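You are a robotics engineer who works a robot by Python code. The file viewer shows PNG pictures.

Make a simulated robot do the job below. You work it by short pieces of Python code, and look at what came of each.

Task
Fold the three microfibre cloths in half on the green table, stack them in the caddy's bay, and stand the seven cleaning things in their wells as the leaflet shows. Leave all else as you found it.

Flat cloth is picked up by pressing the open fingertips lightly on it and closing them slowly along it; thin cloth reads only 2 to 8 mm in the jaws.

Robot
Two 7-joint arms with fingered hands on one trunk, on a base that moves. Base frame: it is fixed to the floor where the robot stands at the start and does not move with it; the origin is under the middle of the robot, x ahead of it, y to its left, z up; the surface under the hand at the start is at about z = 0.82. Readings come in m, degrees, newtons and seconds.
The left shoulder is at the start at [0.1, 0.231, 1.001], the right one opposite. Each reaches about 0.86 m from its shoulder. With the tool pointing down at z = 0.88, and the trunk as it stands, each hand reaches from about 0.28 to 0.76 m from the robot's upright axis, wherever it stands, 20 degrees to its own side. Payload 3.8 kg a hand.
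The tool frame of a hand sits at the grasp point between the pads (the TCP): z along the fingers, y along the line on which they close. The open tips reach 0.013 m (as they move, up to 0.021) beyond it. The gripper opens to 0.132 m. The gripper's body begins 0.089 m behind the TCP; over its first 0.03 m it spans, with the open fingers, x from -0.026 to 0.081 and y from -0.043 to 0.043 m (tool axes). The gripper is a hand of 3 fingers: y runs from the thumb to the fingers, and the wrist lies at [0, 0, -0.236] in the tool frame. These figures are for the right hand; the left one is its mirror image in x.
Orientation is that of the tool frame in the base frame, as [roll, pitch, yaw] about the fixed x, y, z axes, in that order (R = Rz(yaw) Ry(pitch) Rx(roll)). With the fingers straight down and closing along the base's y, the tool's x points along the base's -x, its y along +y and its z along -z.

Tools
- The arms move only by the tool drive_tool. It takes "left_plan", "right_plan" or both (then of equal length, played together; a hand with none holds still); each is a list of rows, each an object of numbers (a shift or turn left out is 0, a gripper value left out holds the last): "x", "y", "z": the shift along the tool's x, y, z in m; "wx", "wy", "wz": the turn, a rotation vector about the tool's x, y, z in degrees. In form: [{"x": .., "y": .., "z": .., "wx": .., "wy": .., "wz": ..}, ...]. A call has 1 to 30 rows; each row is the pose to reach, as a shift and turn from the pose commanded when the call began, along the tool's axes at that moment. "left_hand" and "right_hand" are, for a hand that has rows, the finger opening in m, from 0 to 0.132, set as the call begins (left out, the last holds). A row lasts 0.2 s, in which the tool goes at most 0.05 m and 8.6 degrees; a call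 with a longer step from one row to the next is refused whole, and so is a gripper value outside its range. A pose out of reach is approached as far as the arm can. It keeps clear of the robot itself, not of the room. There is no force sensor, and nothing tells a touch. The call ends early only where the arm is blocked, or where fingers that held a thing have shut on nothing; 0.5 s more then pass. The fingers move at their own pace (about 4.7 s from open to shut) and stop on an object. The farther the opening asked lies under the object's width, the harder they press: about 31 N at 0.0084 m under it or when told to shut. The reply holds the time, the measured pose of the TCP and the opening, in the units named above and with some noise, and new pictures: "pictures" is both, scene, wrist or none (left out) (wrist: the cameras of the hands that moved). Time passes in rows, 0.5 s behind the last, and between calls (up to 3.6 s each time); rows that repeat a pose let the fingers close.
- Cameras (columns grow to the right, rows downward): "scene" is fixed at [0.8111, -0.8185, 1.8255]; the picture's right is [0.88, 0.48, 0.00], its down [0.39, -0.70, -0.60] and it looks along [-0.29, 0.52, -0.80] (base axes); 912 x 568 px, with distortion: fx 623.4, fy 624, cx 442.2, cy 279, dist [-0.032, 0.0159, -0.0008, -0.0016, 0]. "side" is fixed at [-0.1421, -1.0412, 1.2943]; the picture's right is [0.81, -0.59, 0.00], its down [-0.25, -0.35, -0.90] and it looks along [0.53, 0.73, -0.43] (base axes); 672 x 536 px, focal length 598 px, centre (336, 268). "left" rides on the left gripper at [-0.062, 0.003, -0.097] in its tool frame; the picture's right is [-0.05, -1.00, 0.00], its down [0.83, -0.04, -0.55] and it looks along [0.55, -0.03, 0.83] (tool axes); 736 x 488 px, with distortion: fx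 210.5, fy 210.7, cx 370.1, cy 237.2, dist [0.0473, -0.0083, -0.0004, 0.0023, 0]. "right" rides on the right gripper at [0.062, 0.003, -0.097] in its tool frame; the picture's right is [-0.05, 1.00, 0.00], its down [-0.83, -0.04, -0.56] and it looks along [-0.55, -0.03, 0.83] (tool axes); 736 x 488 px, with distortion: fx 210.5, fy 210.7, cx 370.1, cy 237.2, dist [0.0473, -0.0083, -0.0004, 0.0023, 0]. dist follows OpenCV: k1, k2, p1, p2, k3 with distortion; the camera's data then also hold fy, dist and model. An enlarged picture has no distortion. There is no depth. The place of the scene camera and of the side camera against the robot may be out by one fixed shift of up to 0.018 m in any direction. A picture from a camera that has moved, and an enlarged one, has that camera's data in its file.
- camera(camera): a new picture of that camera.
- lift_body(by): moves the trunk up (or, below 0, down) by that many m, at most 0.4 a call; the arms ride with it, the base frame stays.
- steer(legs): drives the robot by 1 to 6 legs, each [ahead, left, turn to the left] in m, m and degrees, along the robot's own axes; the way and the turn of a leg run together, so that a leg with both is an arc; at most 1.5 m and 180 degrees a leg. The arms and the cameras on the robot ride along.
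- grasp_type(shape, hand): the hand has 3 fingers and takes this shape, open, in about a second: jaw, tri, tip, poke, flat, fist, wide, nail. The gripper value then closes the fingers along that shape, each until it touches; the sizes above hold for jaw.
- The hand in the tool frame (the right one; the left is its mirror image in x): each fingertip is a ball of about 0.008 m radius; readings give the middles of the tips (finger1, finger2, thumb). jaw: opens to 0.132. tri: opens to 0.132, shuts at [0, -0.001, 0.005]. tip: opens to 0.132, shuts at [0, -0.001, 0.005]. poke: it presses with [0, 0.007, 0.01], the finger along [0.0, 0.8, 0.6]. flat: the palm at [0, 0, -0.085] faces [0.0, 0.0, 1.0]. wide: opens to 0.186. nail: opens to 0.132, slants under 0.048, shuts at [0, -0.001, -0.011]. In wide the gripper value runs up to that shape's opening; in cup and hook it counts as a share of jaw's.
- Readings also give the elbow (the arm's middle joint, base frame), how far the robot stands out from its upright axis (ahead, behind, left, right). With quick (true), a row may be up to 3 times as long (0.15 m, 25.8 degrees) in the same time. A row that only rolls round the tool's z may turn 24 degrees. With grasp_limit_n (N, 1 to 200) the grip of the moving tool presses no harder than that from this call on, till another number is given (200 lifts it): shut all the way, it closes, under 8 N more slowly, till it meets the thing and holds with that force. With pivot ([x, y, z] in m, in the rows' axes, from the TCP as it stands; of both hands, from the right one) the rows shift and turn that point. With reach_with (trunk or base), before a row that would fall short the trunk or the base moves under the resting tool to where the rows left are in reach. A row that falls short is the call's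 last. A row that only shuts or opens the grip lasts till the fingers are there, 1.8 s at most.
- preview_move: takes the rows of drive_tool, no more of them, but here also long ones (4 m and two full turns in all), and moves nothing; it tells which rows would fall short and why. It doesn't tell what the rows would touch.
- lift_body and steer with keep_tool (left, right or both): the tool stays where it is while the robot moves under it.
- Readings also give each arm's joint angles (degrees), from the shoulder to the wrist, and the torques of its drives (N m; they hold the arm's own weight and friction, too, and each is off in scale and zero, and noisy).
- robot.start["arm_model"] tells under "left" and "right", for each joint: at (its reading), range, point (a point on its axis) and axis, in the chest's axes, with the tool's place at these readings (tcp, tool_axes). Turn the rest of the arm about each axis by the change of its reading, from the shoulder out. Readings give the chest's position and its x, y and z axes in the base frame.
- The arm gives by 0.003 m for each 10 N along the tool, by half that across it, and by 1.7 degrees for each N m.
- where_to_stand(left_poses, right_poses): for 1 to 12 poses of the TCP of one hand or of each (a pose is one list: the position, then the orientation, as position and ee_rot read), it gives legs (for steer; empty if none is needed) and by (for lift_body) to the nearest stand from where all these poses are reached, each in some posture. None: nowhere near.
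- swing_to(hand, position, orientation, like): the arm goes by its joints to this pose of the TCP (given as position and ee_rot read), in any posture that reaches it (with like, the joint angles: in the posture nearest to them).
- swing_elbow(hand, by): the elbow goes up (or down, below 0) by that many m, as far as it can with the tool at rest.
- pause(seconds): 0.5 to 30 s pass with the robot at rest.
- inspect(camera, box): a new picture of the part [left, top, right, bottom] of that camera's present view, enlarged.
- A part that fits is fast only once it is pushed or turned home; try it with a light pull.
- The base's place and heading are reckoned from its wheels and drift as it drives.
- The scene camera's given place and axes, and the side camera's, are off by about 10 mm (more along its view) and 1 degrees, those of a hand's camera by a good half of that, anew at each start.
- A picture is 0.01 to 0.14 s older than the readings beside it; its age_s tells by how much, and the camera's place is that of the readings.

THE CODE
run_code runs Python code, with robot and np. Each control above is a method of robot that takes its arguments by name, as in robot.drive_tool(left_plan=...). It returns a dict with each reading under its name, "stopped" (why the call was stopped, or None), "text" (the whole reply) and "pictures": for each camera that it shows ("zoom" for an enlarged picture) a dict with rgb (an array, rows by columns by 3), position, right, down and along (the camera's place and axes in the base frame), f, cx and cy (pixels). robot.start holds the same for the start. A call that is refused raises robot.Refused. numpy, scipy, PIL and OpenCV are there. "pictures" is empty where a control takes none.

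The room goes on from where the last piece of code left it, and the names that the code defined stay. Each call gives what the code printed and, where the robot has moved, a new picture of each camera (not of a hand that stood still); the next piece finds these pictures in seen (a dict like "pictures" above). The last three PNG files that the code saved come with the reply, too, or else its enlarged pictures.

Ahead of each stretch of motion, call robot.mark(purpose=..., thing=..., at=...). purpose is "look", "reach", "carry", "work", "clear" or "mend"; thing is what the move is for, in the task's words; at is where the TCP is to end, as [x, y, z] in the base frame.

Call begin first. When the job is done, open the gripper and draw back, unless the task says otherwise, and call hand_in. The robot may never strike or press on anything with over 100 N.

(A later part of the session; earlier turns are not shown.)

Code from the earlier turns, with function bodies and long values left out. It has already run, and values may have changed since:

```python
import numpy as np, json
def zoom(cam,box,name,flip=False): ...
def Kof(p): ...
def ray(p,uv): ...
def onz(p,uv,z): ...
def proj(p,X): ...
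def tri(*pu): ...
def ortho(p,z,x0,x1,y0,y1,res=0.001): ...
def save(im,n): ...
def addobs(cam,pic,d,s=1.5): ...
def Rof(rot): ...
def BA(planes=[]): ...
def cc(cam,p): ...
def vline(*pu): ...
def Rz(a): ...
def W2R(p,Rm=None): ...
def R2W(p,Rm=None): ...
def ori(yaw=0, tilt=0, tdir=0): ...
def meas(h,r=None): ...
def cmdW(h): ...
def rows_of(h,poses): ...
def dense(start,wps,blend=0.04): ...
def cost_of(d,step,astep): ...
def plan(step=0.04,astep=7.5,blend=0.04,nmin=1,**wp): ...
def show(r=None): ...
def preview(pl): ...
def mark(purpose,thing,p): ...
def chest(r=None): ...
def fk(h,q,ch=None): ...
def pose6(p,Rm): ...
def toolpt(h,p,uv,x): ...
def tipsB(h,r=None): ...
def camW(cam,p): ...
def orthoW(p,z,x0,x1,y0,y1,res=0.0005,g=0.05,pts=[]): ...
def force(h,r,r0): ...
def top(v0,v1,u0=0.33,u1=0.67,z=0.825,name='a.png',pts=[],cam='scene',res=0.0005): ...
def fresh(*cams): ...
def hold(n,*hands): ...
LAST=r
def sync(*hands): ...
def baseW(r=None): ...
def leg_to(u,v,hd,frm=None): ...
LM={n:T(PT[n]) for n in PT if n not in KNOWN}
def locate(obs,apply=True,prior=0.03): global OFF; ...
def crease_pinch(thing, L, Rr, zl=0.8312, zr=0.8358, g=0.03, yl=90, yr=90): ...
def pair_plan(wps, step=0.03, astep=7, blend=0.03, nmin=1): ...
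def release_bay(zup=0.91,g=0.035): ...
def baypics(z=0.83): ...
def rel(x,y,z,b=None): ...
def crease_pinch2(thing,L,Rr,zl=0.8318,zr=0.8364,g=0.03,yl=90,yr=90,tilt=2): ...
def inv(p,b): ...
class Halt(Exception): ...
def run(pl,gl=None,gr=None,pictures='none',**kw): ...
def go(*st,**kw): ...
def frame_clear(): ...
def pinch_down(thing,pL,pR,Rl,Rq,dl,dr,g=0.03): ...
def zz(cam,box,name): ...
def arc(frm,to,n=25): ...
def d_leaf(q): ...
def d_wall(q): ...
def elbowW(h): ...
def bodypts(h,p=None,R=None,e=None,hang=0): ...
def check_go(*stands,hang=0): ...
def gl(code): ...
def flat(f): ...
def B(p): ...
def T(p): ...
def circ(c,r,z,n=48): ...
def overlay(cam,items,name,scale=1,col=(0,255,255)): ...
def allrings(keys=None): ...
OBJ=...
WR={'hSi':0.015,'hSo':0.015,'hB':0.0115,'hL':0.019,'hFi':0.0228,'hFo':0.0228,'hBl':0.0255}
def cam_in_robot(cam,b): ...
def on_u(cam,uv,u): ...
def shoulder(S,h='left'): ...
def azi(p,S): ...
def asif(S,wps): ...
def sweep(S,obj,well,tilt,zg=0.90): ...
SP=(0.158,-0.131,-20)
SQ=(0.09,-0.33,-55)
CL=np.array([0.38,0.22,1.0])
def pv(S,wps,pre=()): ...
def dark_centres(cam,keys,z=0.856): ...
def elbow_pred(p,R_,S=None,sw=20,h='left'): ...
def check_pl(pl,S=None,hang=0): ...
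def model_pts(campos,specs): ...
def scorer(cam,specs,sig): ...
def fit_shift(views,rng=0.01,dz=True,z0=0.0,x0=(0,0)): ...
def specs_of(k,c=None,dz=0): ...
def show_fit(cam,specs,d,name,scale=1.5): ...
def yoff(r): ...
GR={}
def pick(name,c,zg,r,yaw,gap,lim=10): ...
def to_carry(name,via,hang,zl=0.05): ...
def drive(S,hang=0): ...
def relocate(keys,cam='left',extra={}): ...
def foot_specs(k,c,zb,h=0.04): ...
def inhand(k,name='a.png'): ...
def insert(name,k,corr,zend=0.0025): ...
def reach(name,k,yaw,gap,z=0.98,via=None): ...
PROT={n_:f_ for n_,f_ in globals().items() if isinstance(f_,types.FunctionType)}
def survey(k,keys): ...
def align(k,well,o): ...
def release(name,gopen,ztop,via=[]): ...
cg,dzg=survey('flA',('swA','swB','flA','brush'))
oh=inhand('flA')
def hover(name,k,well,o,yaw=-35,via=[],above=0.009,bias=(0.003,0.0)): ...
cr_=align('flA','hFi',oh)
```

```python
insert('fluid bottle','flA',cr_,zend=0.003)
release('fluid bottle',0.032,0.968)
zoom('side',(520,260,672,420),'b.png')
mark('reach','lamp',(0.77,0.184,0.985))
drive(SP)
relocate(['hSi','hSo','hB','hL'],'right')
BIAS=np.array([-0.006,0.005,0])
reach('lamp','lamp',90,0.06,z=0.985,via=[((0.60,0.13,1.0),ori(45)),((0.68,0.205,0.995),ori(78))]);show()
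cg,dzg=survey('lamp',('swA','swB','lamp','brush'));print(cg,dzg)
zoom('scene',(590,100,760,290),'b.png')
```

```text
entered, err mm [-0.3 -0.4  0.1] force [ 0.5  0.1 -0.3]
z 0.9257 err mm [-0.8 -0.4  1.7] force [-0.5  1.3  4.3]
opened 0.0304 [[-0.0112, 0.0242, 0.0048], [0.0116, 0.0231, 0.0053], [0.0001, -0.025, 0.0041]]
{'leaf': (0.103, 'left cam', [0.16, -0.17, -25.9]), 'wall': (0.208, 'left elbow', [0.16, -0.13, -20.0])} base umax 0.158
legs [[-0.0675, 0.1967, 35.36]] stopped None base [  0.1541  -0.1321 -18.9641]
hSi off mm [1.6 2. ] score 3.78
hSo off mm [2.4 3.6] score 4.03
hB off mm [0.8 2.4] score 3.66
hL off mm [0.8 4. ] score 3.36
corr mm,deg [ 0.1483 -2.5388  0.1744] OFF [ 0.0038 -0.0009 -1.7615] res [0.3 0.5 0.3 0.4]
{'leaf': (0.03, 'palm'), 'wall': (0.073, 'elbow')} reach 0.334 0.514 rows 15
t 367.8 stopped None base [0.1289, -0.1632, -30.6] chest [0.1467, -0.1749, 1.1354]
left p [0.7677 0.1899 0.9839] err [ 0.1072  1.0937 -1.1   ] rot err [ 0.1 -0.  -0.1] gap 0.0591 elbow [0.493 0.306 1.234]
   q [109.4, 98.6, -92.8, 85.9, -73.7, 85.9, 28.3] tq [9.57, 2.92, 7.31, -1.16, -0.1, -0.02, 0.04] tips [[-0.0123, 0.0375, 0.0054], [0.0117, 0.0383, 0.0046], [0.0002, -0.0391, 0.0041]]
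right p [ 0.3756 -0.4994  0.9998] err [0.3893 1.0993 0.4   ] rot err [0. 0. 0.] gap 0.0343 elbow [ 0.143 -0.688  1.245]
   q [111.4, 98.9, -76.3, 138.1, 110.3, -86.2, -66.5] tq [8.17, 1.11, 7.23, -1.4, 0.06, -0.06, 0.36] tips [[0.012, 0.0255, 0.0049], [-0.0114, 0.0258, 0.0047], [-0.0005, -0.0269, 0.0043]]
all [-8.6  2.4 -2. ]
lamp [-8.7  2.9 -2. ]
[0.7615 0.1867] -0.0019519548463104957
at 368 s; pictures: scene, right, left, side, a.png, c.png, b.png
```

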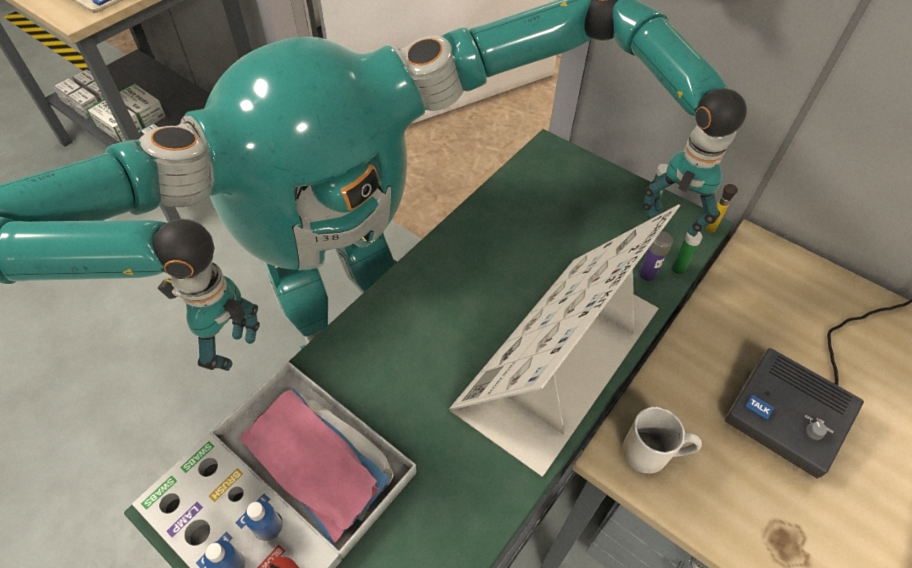

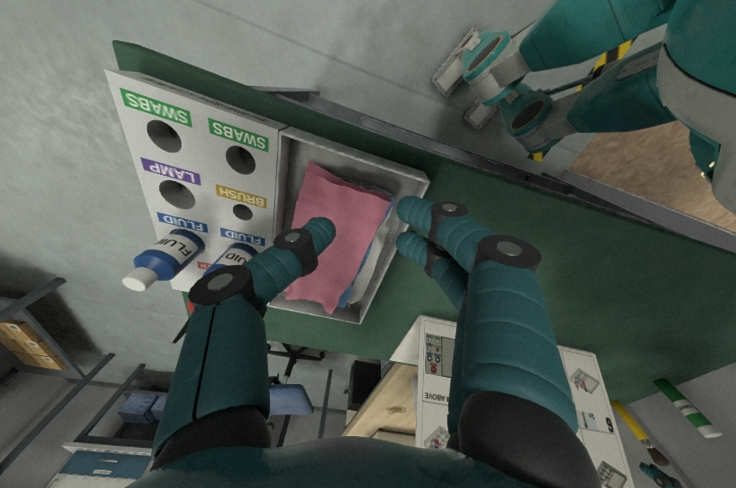

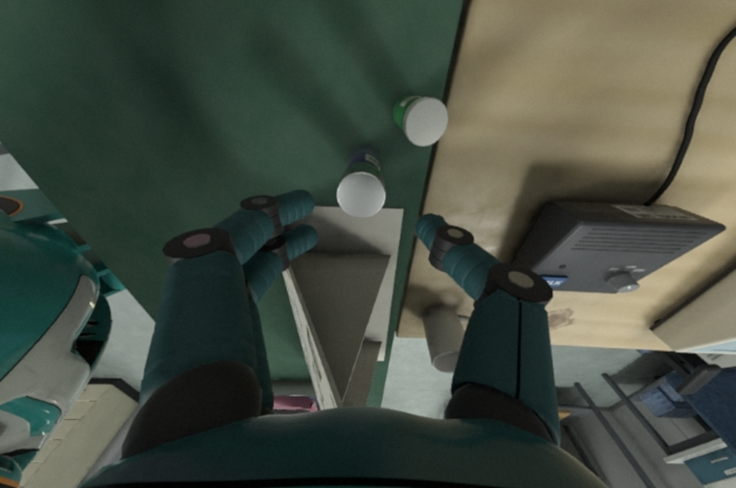

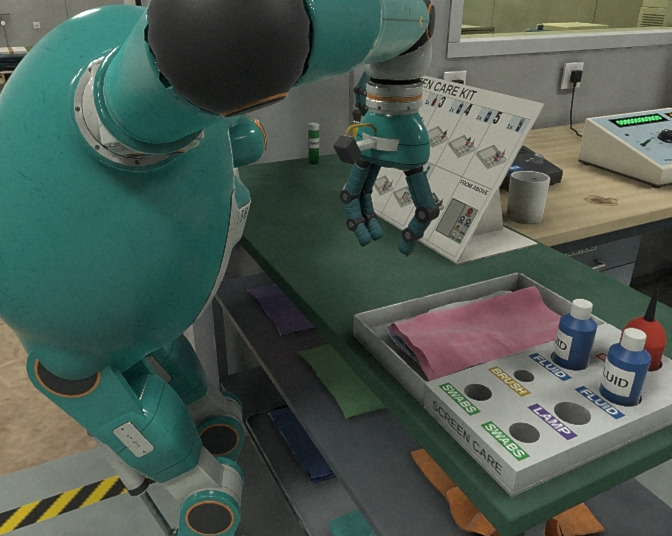

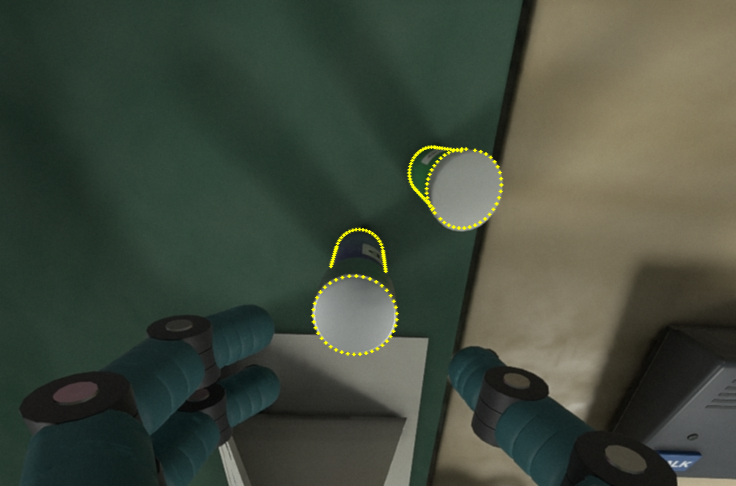

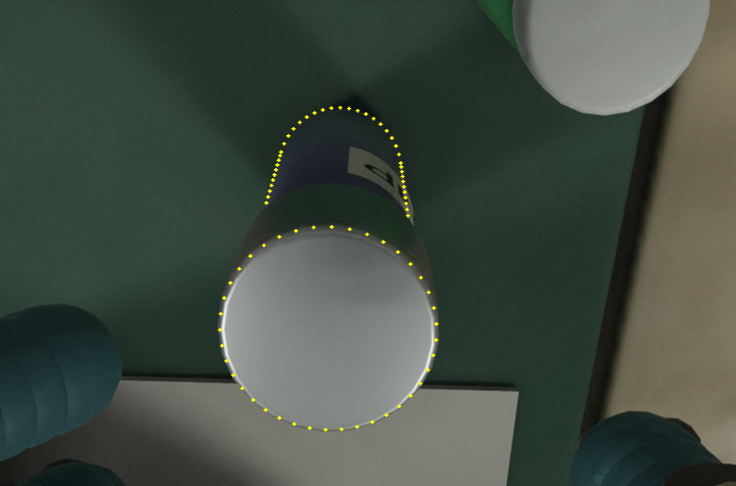

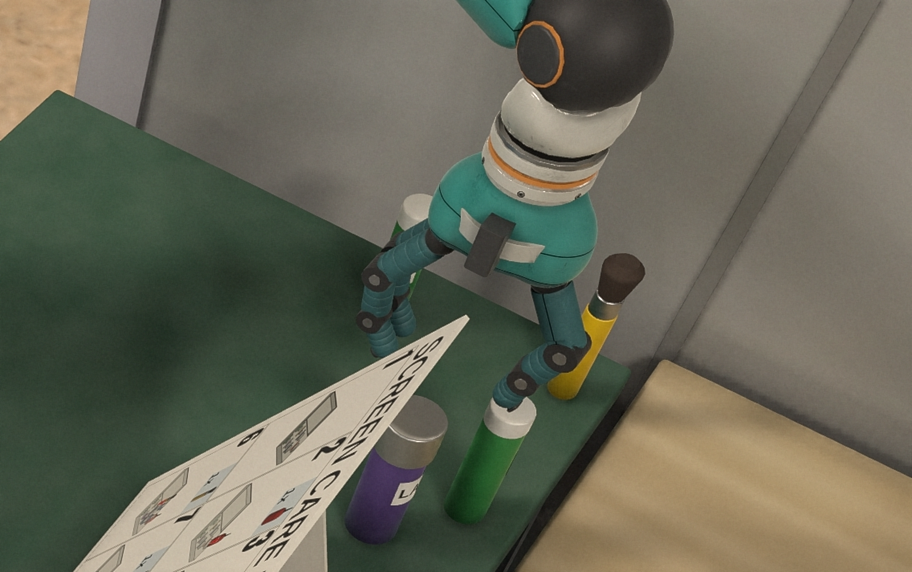

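```python
p,R_=pick('lamp',cg,0.9205,0.0195,90,0.056)
GR['lamp']=meas('left')[0][2]
zoom('scene',(590,130,760,300),'c.png')
if not 0.029<LAST['left_finger_gap']<0.040: raise Halt('odd grasp')
mark('carry','lamp',(0.486,-0.706,0.925))
to_carry('lamp',[((0.735,0.205,1.0),ori(90)),((0.665,0.21,1.005),ori(75)),((0.59,0.13,1.005),ori(42))],0.10,zl=0.04)
if LAST['left_finger_gap']<0.028: raise Halt('lost it')
drive(SQ,0.10)
relocate(['hSi','hSo','hB','hL'])
oh=inhand('lamp')
hover('lamp','lamp','hL',oh,bias=(0.002,0),via=[((0.48,-0.64,1.0),ori(-35))]);show()
cr_=align('lamp','hL',oh)
```

```text
at grasp, err mm [0.5 0.7 0.9]
gap 0.0323 tips [[-0.0124, 0.0237, 0.0049], [0.0116, 0.0252, 0.0047], [0.0003, -0.0258, 0.0045]]
{'leaf': (0.02, 'palm'), 'wall': (0.068, 'elbow')} reach 0.329 0.505 rows 17
gap 0.032
{'leaf': (0.053, 'left load', [0.15, -0.17, -25.12]), 'wall': (0.205, 'left elbow', [0.15, -0.13, -19.14])} base umax 0.155
legs [[0.0674, -0.1986, -35.86]] stopped None base [  0.0945  -0.3309 -55.2385]
hSi off mm [ 3.6 -1.6] score 4.32
hSo off mm [ 4.  -0.4] score 4.45
hB off mm [ 2.4 -2. ] score 4.43
corr mm,deg [-1.4771  3.0855  0.0008] OFF [ 0.0052 -0.004  -1.7607] res [0.  0.2 0.2]
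foot in tool frame mm [1.8 2.7]
{'leaf': (0.218, 'elbow'), 'wall': (0.705, 'elbow')} reach 0.352 0.512 rows 8
t 380.5 stopped None base [0.0304, -0.3442, -66.7] chest [0.0393, -0.361, 1.1354]
left p [ 0.4871 -0.7089  0.9633] err [-0.6368  0.1525 -0.7   ] rot err [ 0.1 -0.1 -0.1] gap 0.032 elbow [ 0.581 -0.426  1.223]
   q [115.8, 50.9, -86.7, 86.3, -75.6, 84.1, -11.1] tq [16.47, 5.14, 7.74, -0.76, -0.12, -0.04, 0.0] tips [[-0.0115, 0.0227, 0.005], [0.0116, 0.0252, 0.0047], [0.0003, -0.0258, 0.0045]]
right p [ 0.057  -0.7503  0.9997] err [-0.743  -0.8649 -0.1   ] rot err [0. 0. 0.] gap 0.0343 elbow [-0.242 -0.765  1.245]
   q [111.4, 98.9, -76.4, 138.1, 110.3, -86.1, -66.5] tq [8.33, 0.84, 7.11, -1.38, 0.01, -0.09, 0.4] tips [[0.012, 0.0255, 0.0049], [-0.0114, 0.0258, 0.0047], [-0.0005, -0.0269, 0.0043]]
well [ 2.9 -0.4 -2.8] foot [ 0. -0.  0.] hand [ 1.5 -0.6] side [ 0.2 -1.7] combined [ 1.6 -0.7]
at 381 s; pictures: scene, right, left, side, c.png, a.png, b.png
```

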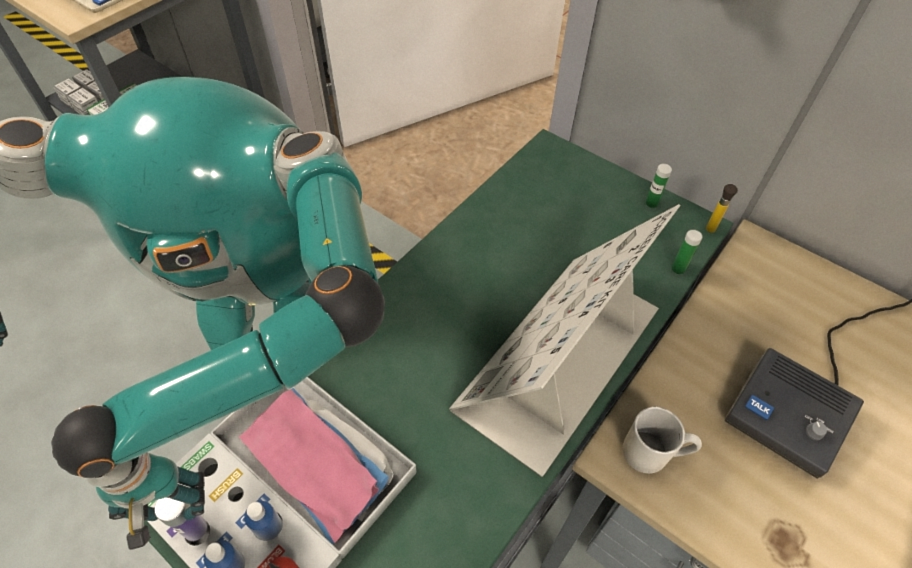

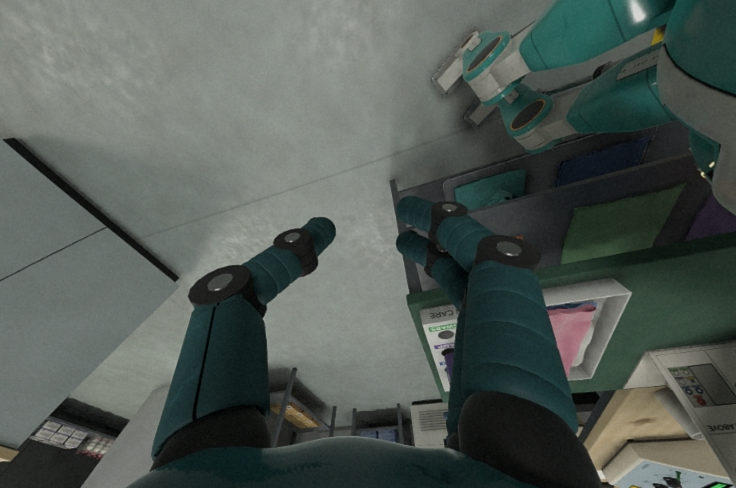

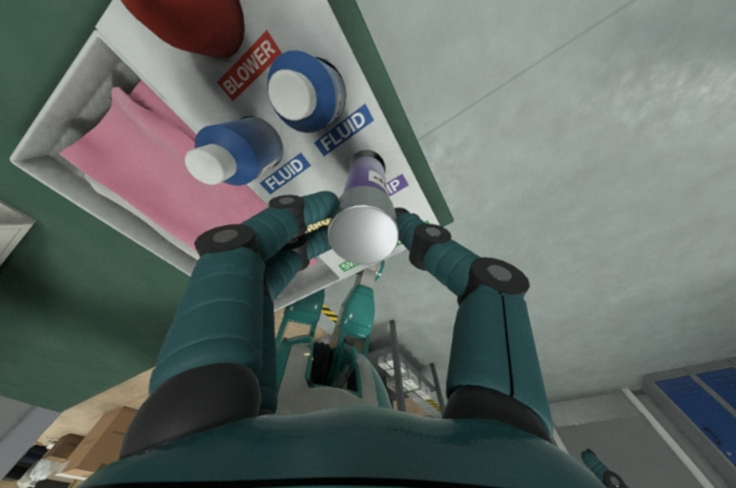

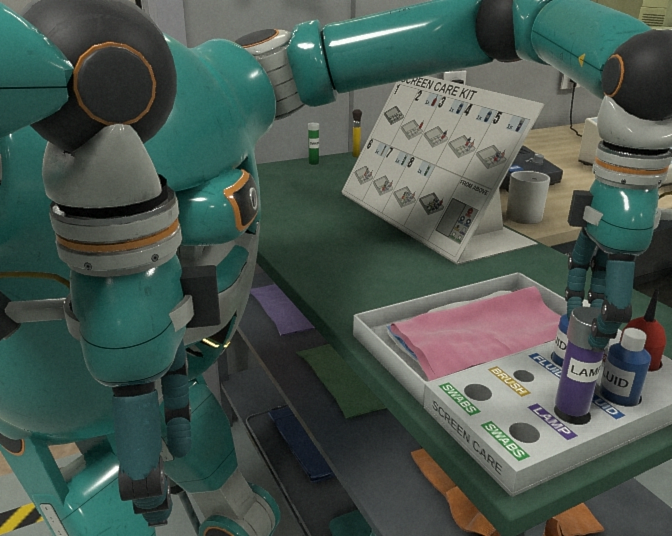

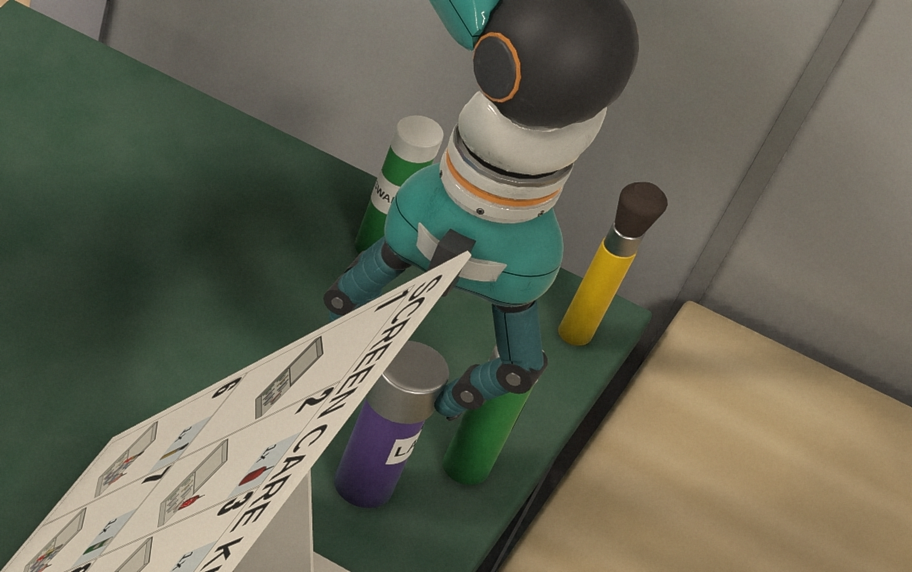

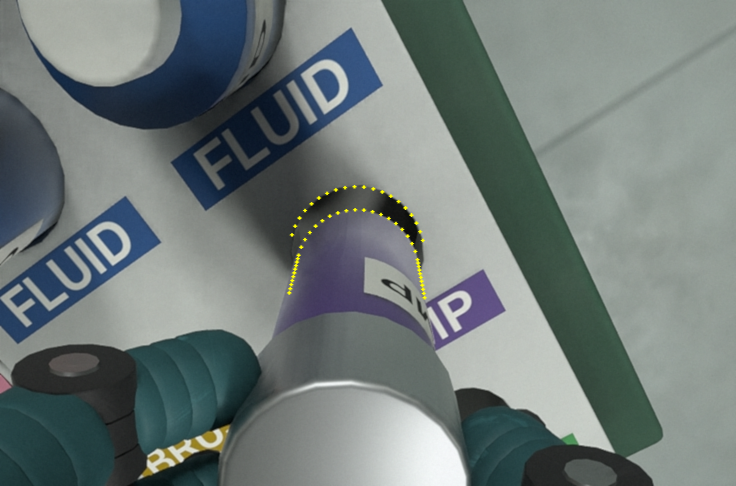

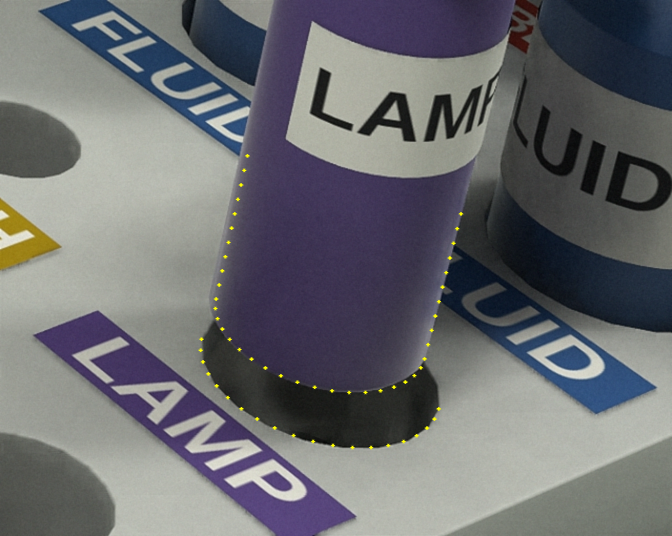

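```python
insert('lamp','lamp',np.array([0.0018,-0.0009]),zend=0.0035)
release('lamp',0.048,0.972)
zoom('side',(500,270,672,440),'b.png')
mark('reach','brush',(0.818,0.378,0.99))
SB=(0.168,-0.097,-22)
drive(SB)
relocate(['hSi','hSo','hB'],'right')
BIAS=np.array([-0.008,0.004,0])
reach('brush','brush',0,0.044,z=0.992,via=[((0.655,0.14,1.0),ori(0))]);show();print(frame_clear())
def specs_of(k,c=None,dz=0,_old=PROT['specs_of']):
    if k=='brush':
        c=OBJ[k]['c'] if c is None else c
        return [('near',c,0.0095,0.822+dz),('side',c,0.0095,0.826+dz,0.885+dz),('far',c,0.0135,0.941+dz)]
    return _old(k,c,dz)
cg,dzg=survey('brush',('swA','swB','brush'));print(cg,dzg)
```

```text
entered, err mm [-0.6 -0.2 -0.3] force [0.2 0.3 0. ]
z 0.9245 err mm [-0.6 -0.2  1.9] force [0.5 1.1 4.9]
opened 0.0472 [[-0.0126, 0.0317, 0.0042], [0.012, 0.0318, 0.0062], [-0.0006, -0.0328, 0.0034]]
{'leaf': (0.093, 'left cam', [0.17, -0.13, -26.15]), 'wall': (0.188, 'left elbow', [0.17, -0.1, -22.0])} base umax 0.168
legs [[-0.0865, 0.2313, 33.24]] stopped None base [  0.1695  -0.1005 -22.2393]
hSi off mm [-1.2  0. ] score 3.85
hSo off mm [-1.2  1.6] score 3.92
hB off mm [-2.4 -0.4] score 3.77
corr mm,deg [ 1.3751 -1.3098 -0.0453] OFF [ 0.004  -0.0025 -1.806 ] res [0.1 0.5 0.4]
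{'leaf': (0.048, 'cam'), 'wall': (0.052, 'knuck')} reach 0.342 0.589 rows 13
t 393.2 stopped None base [0.1513, -0.1361, -33.6] chest [0.1649, -0.1464, 1.137]
left p [0.8097 0.3777 0.9926] err [-0.1406 -0.5968  0.6   ] rot err [-0.  -0.2 -0.1] gap 0.0449 elbow [0.512 0.337 1.228]
   q [103.1, 102.2, -95.2, 56.6, -69.9, 88.1, -92.5] tq [8.37, 3.34, 6.38, -1.79, -0.06, 0.04, 0.03] tips [[-0.012, 0.0289, 0.0058], [0.0122, 0.03, 0.0049], [0.0001, -0.0312, 0.0049]]
right p [ 0.3684 -0.4768  0.9996] err [-0.078  -0.1179 -0.1   ] rot err [0. 0. 0.] gap 0.0343 elbow [ 0.125 -0.651  1.246]
   q [111.1, 98.7, -76.6, 138.0, 110.0, -85.9, -66.5] tq [8.72, 0.37, 7.55, -1.14, 0.13, 0.03, 0.42] tips [[0.012, 0.0255, 0.0049], [-0.0114, 0.0258, 0.0047], [-0.0005, -0.0269, 0.0043]]
(np.float64(0.122), array([0.512, 0.337, 1.228]))
all [-6.4  6.9 -0.5]
brush [-6.3  7.  -0.5]
[0.8115 0.3855] -0.0005360999204086971
at 393 s; pictures: scene, right, left, side, b.png, a.png, c.png
```

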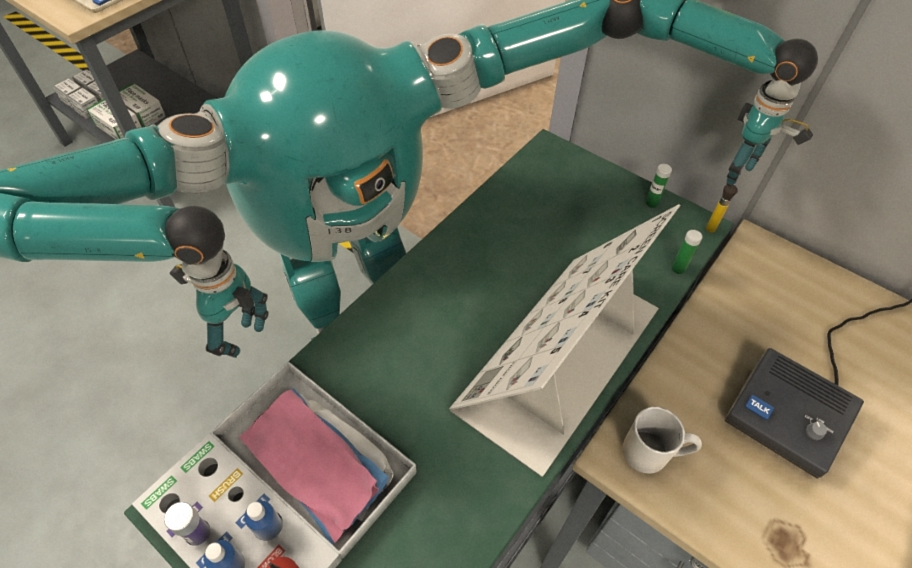

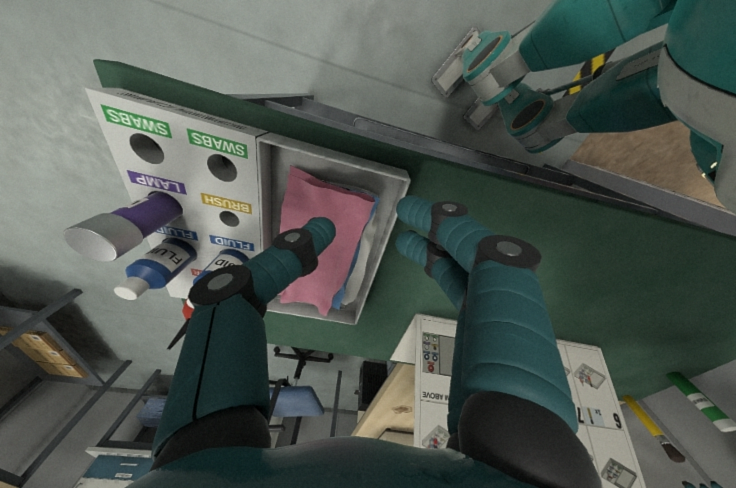

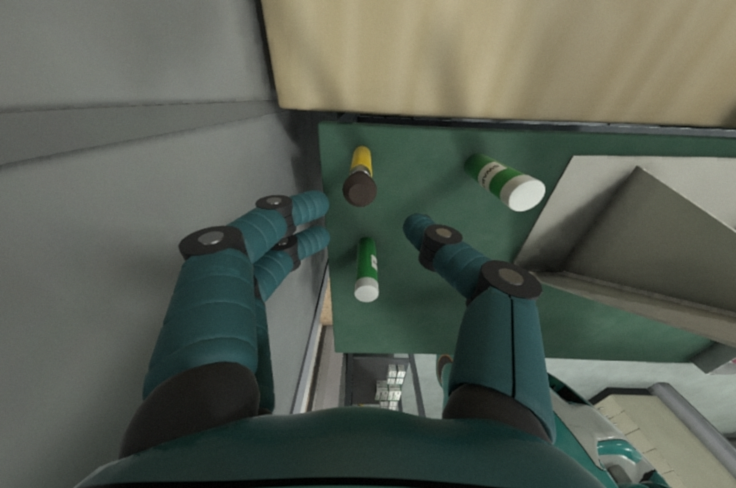

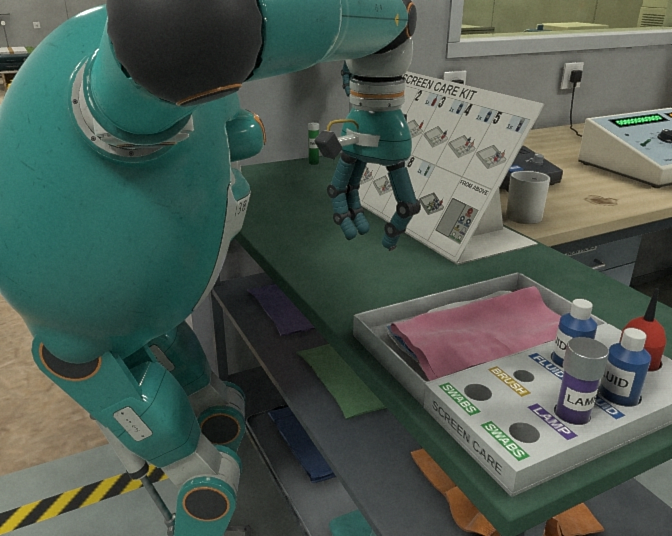

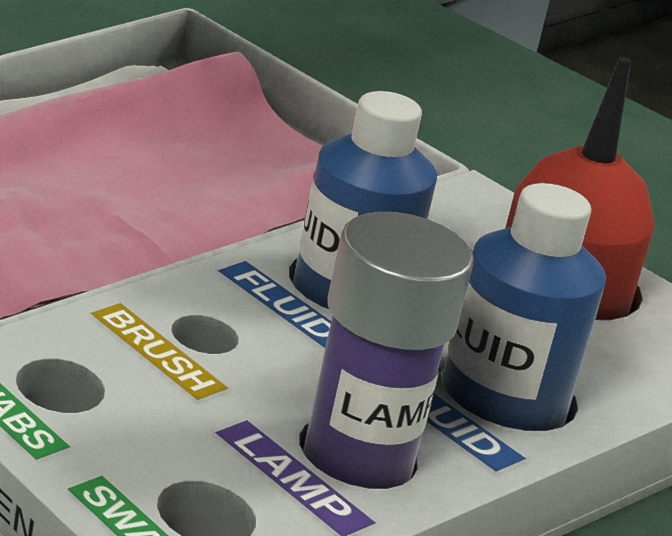

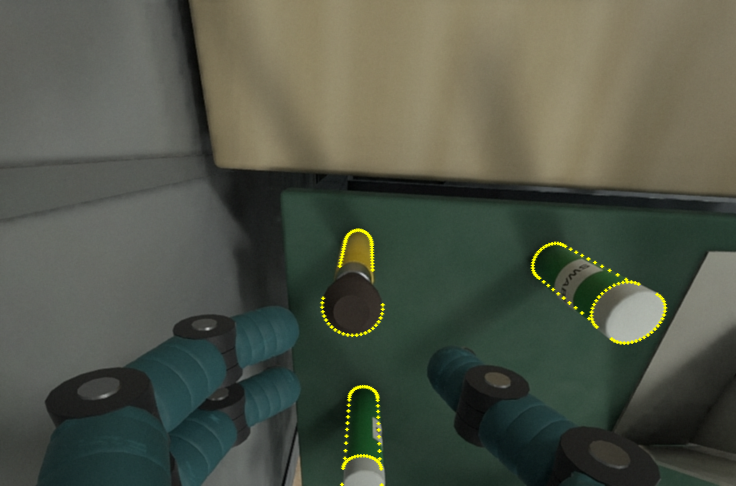

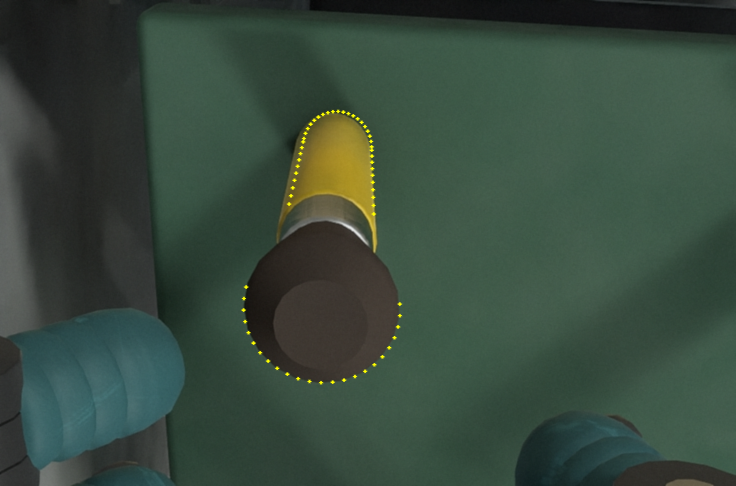

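```python
OBJ['brush']['r']=0.0099
p,R_=pick('brush',cg+[0,0.0003],0.8955,0.0099,0,0.044)
GR['brush']=meas('left')[0][2]
zoom('left',(260,100,480,330),'c.png')
if not 0.009<LAST['left_finger_gap']<0.018: raise Halt('odd grasp')
mark('carry','brush',(0.486,-0.632,0.90))
to_carry('brush',[((0.735,0.285,0.995),ori(0)),((0.635,0.14,1.005),ori(0))],0.075,zl=0.06)
if LAST['left_finger_gap']<0.008: raise Halt('lost it')
drive(SQ,0.075)
relocate(['hSi','hSo','hB'])
oh=inhand('brush')
hover('brush','brush','hB',oh,yaw=-43,bias=(0.002,0));show()
cr_=align('brush','hB',oh)
```

```text
at grasp, err mm [-0.9 -0.5  0. ]
gap 0.0139 tips [[-0.0119, 0.0134, 0.0055], [0.0124, 0.0142, 0.005], [-0.0006, -0.0151, 0.0042]]
{'leaf': (0.03, 'load'), 'wall': (0.048, 'knuck')} reach 0.337 0.586 rows 15
gap 0.0135
{'leaf': (0.052, 'left load', [0.17, -0.11, -23.47]), 'wall': (0.196, 'left elbow', [0.17, -0.1, -22.09])} base umax 0.171
legs [[0.0801, -0.2324, -32.91]] stopped None base [  0.0879  -0.331  -55.294 ]
hSi off mm [ 2.8 -1.6] score 4.33
hSo off mm [ 2.8 -0.4] score 4.27
hB off mm [ 1.6 -2. ] score 4.43
corr mm,deg [-1.0544  2.5759 -0.0579] OFF [ 0.0053 -0.0051 -1.8638] res [0.  0.1 0.1]
foot in tool frame mm [-0.6  3.1]
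{'leaf': (0.205, 'elbow'), 'wall': (0.71, 'elbow')} reach 0.354 0.441 rows 6
t 405.0 stopped None base [0.0238, -0.3446, -66.8] chest [0.0313, -0.3618, 1.1359]
left p [ 0.4842 -0.6343  0.9387] err [-0.8486 -0.8615 -0.1   ] rot err [-0.1 -0.3  0.1] gap 0.0129 elbow [ 0.609 -0.366  1.216]
   q [111.0, 63.0, -85.3, 105.8, -79.6, 81.2, -12.0] tq [14.63, 4.5, 7.73, -0.38, -0.03, -0.07, 0.05] tips [[-0.0121, 0.0132, 0.0056], [0.0123, 0.015, 0.005], [0.0002, -0.0143, 0.0037]]
right p [ 0.0495 -0.7516  0.9996] err [-0.5254 -0.9241 -0.2   ] rot err [0. 0. 0.] gap 0.0343 elbow [-0.25  -0.766  1.246]
   q [111.3, 98.8, -76.5, 138.1, 110.2, -86.1, -66.5] tq [8.42, 1.18, 7.28, -0.85, 0.1, 0.01, 0.4] tips [[0.012, 0.0255, 0.0049], [-0.0114, 0.0258, 0.0047], [-0.0005, -0.0269, 0.0043]]
well [ 2.1 -1.3 -2.8] foot [ 0.5 -0.2  0. ] hand [ 0.5 -0.3] side [5.7 2.5] combined [ 1.5 -1.2]
at 405 s; pictures: scene, right, left, side, c.png, a.png, b.png
```

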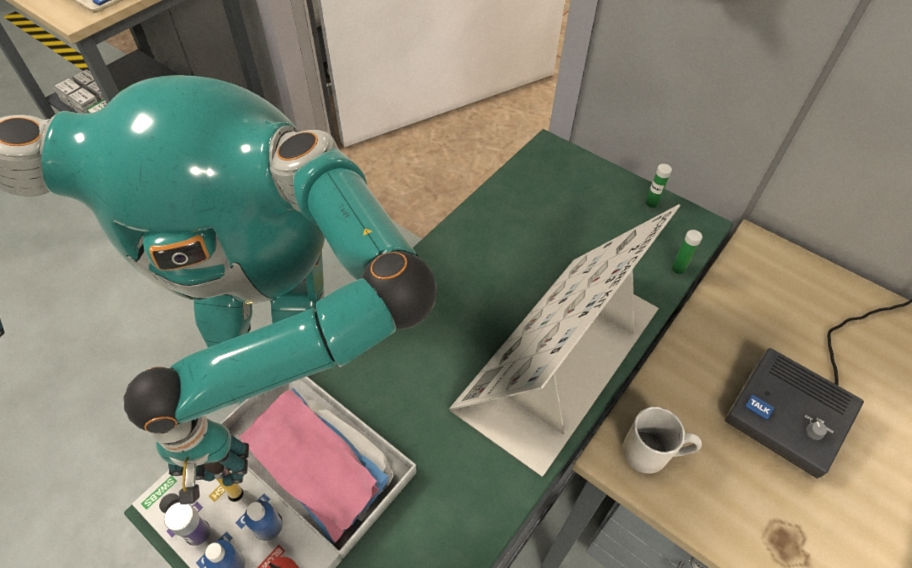

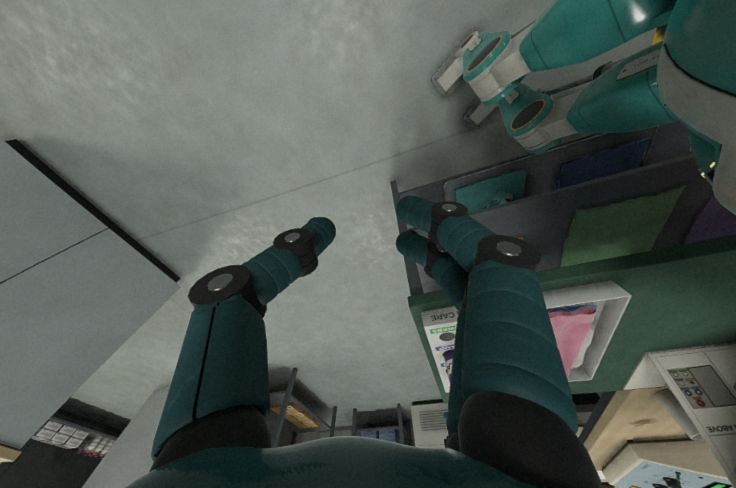

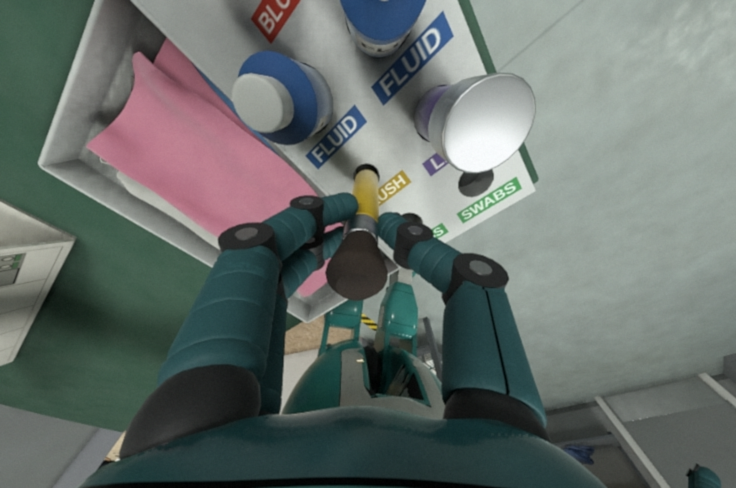

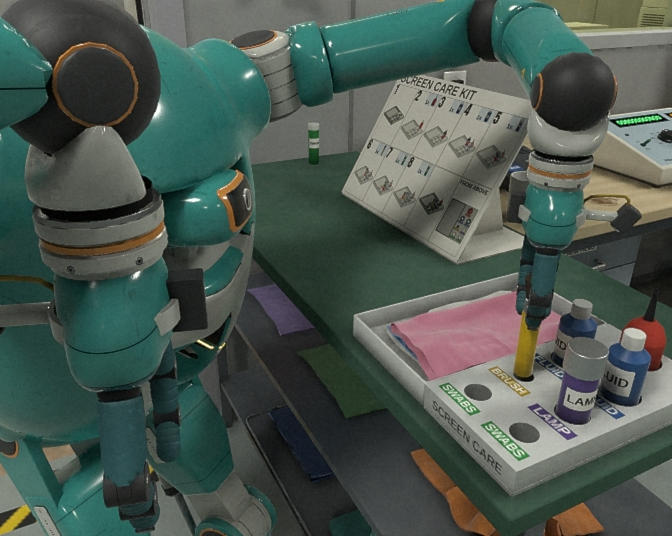

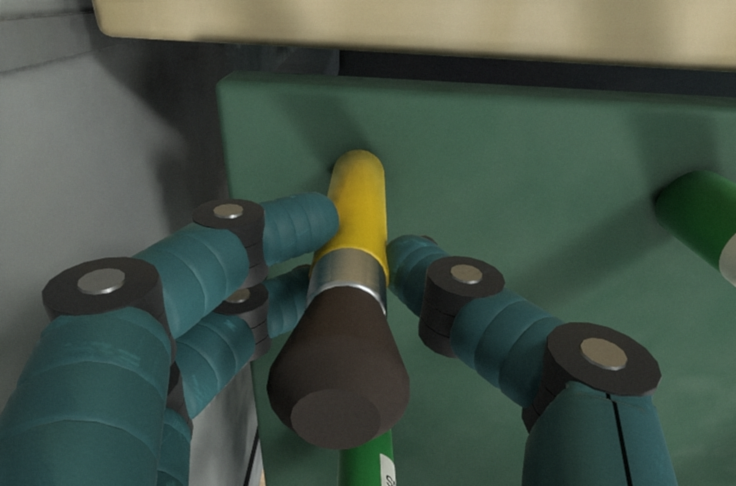

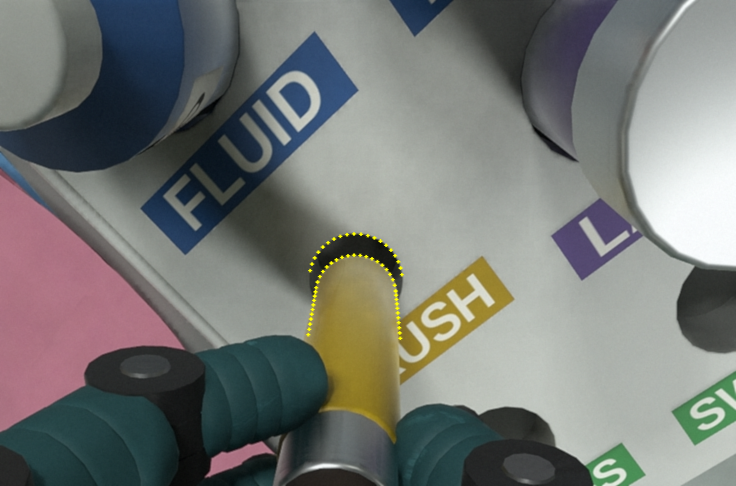

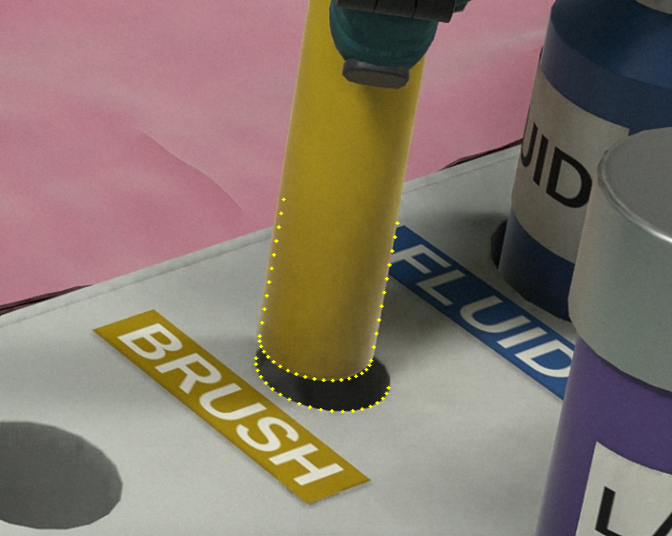

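```python
w_=LM['hB'][:2];zb=meas('left')[0][2]-GR['brush']+0.822
sA=zz('scene',(205,465,265,520),'a.png');sB=zz('side',(485,325,565,395),'b.png')
sp=foot_specs('brush',w_,zb,0.022);rim=[('near',w_,WR['hB'],0.856)]
ds=fit_shift([(sA,sp),(sB,sp)],0.003,z0=-0.003);dr=fit_shift([(sA,rim),(sB,rim)],0.002)
print('foot',(ds*1000).round(1),'rim',(dr*1000).round(1),'correction',((dr-ds)*1000).round(1))
for c_,n_ in((sA,'a.png'),(sB,'b.png')):
    im=show_fit(c_,rim,dr,None,1);c2=dict(c_);c2['rgb']=im;show_fit(c2,sp,ds,n_,1)
```

```text
foot [-1.8  1.1 -3.8] rim [-0.  -0.  -0.2] correction [ 1.8 -1.2  3.6]
at 405 s; pictures: a.png, b.png
```

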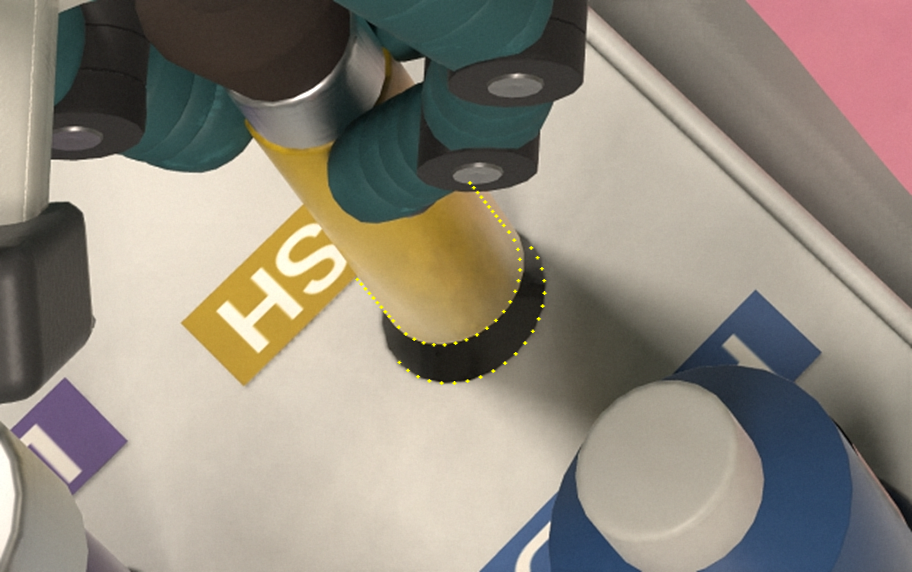

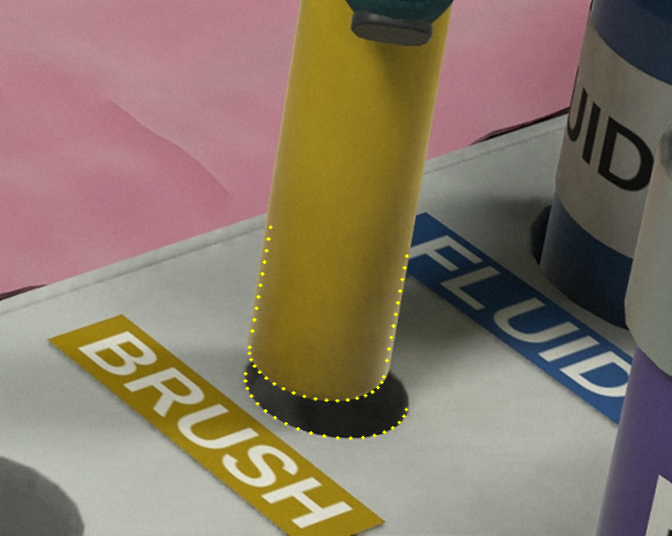

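```python
insert('brush','brush',np.array([0.0016,-0.0012]),zend=0.007)
release('brush',0.042,0.98)
zoom('side',(470,260,672,440),'b.png')
mark('reach','swabs',(0.813,0.237,0.98))
drive(SP)
relocate(['hSi','hSo'],'right')
BIAS=np.array([-0.007,0.005,0])
reach('swabs','swB',10,0.046,z=0.978,via=[((0.63,0.15,1.0),ori(5)),((0.72,0.235,0.99),ori(10))]);show()
cg,dzg=survey('swB',('swA','swB'));print(cg,dzg)
```

```text
entered, err mm [-0.3 -0.8 -0.1] force [1.  0.6 0.6]
z 0.9028 err mm [-0.8 -1.9  3. ] force [0.2 0.7 7.1]
opened 0.0396 [[-0.0112, 0.0271, 0.0048], [0.012, 0.0261, 0.0048], [-0.0002, -0.0291, 0.0034]]
{'leaf': (0.105, 'left cam', [0.16, -0.15, -22.94]), 'wall': (0.207, 'left elbow', [0.16, -0.13, -20.0])} base umax 0.158
legs [[-0.0652, 0.2038, 35.34]] stopped None base [  0.1609  -0.1326 -20.0362]
hSi off mm [1.2 0.8] score 3.71
hSo off mm [1.6 2.4] score 3.91
corr mm,deg [-0.2231 -1.4785  0.1133] OFF [ 0.0052 -0.0039 -1.7505] res [0.3 0.3]
{'leaf': (0.041, 'thumb'), 'wall': (0.075, 'elbow')} reach 0.338 0.555 rows 12
t 416.2 stopped None base [0.1364, -0.1669, -31.6] chest [0.1491, -0.1771, 1.1356]
left p [0.8067 0.2397 0.9779] err [ 0.2949  1.5586 -0.1   ] rot err [ 0.1  0.  -0.1] gap 0.0462 elbow [0.514 0.295 1.222]
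   q [102.7, 96.2, -88.9, 70.4, -73.4, 86.9, -64.0] tq [10.54, 4.26, 6.77, -1.07, -0.13, -0.01, -0.03] tips [[-0.0123, 0.031, 0.0045], [0.0116, 0.0301, 0.0046], [0.0005, -0.0316, 0.0038]]
right p [ 0.3696 -0.5022  0.9999] err [-0.0422  1.2158  0.6   ] rot err [0. 0. 0.] gap 0.0343 elbow [ 0.133 -0.686  1.245]
   q [111.4, 98.9, -76.4, 138.1, 110.3, -86.1, -66.5] tq [8.25, 0.93, 6.81, -1.0, 0.06, 0.03, 0.38] tips [[0.012, 0.0255, 0.0049], [-0.0114, 0.0258, 0.0047], [-0.0005, -0.0269, 0.0043]]
all [-9.7  6.  -2.8]
swB [-9.8  5.5 -2.8]
[0.803  0.2423] -0.0028
at 416 s; pictures: scene, right, left, side, b.png, a.png, c.png
```

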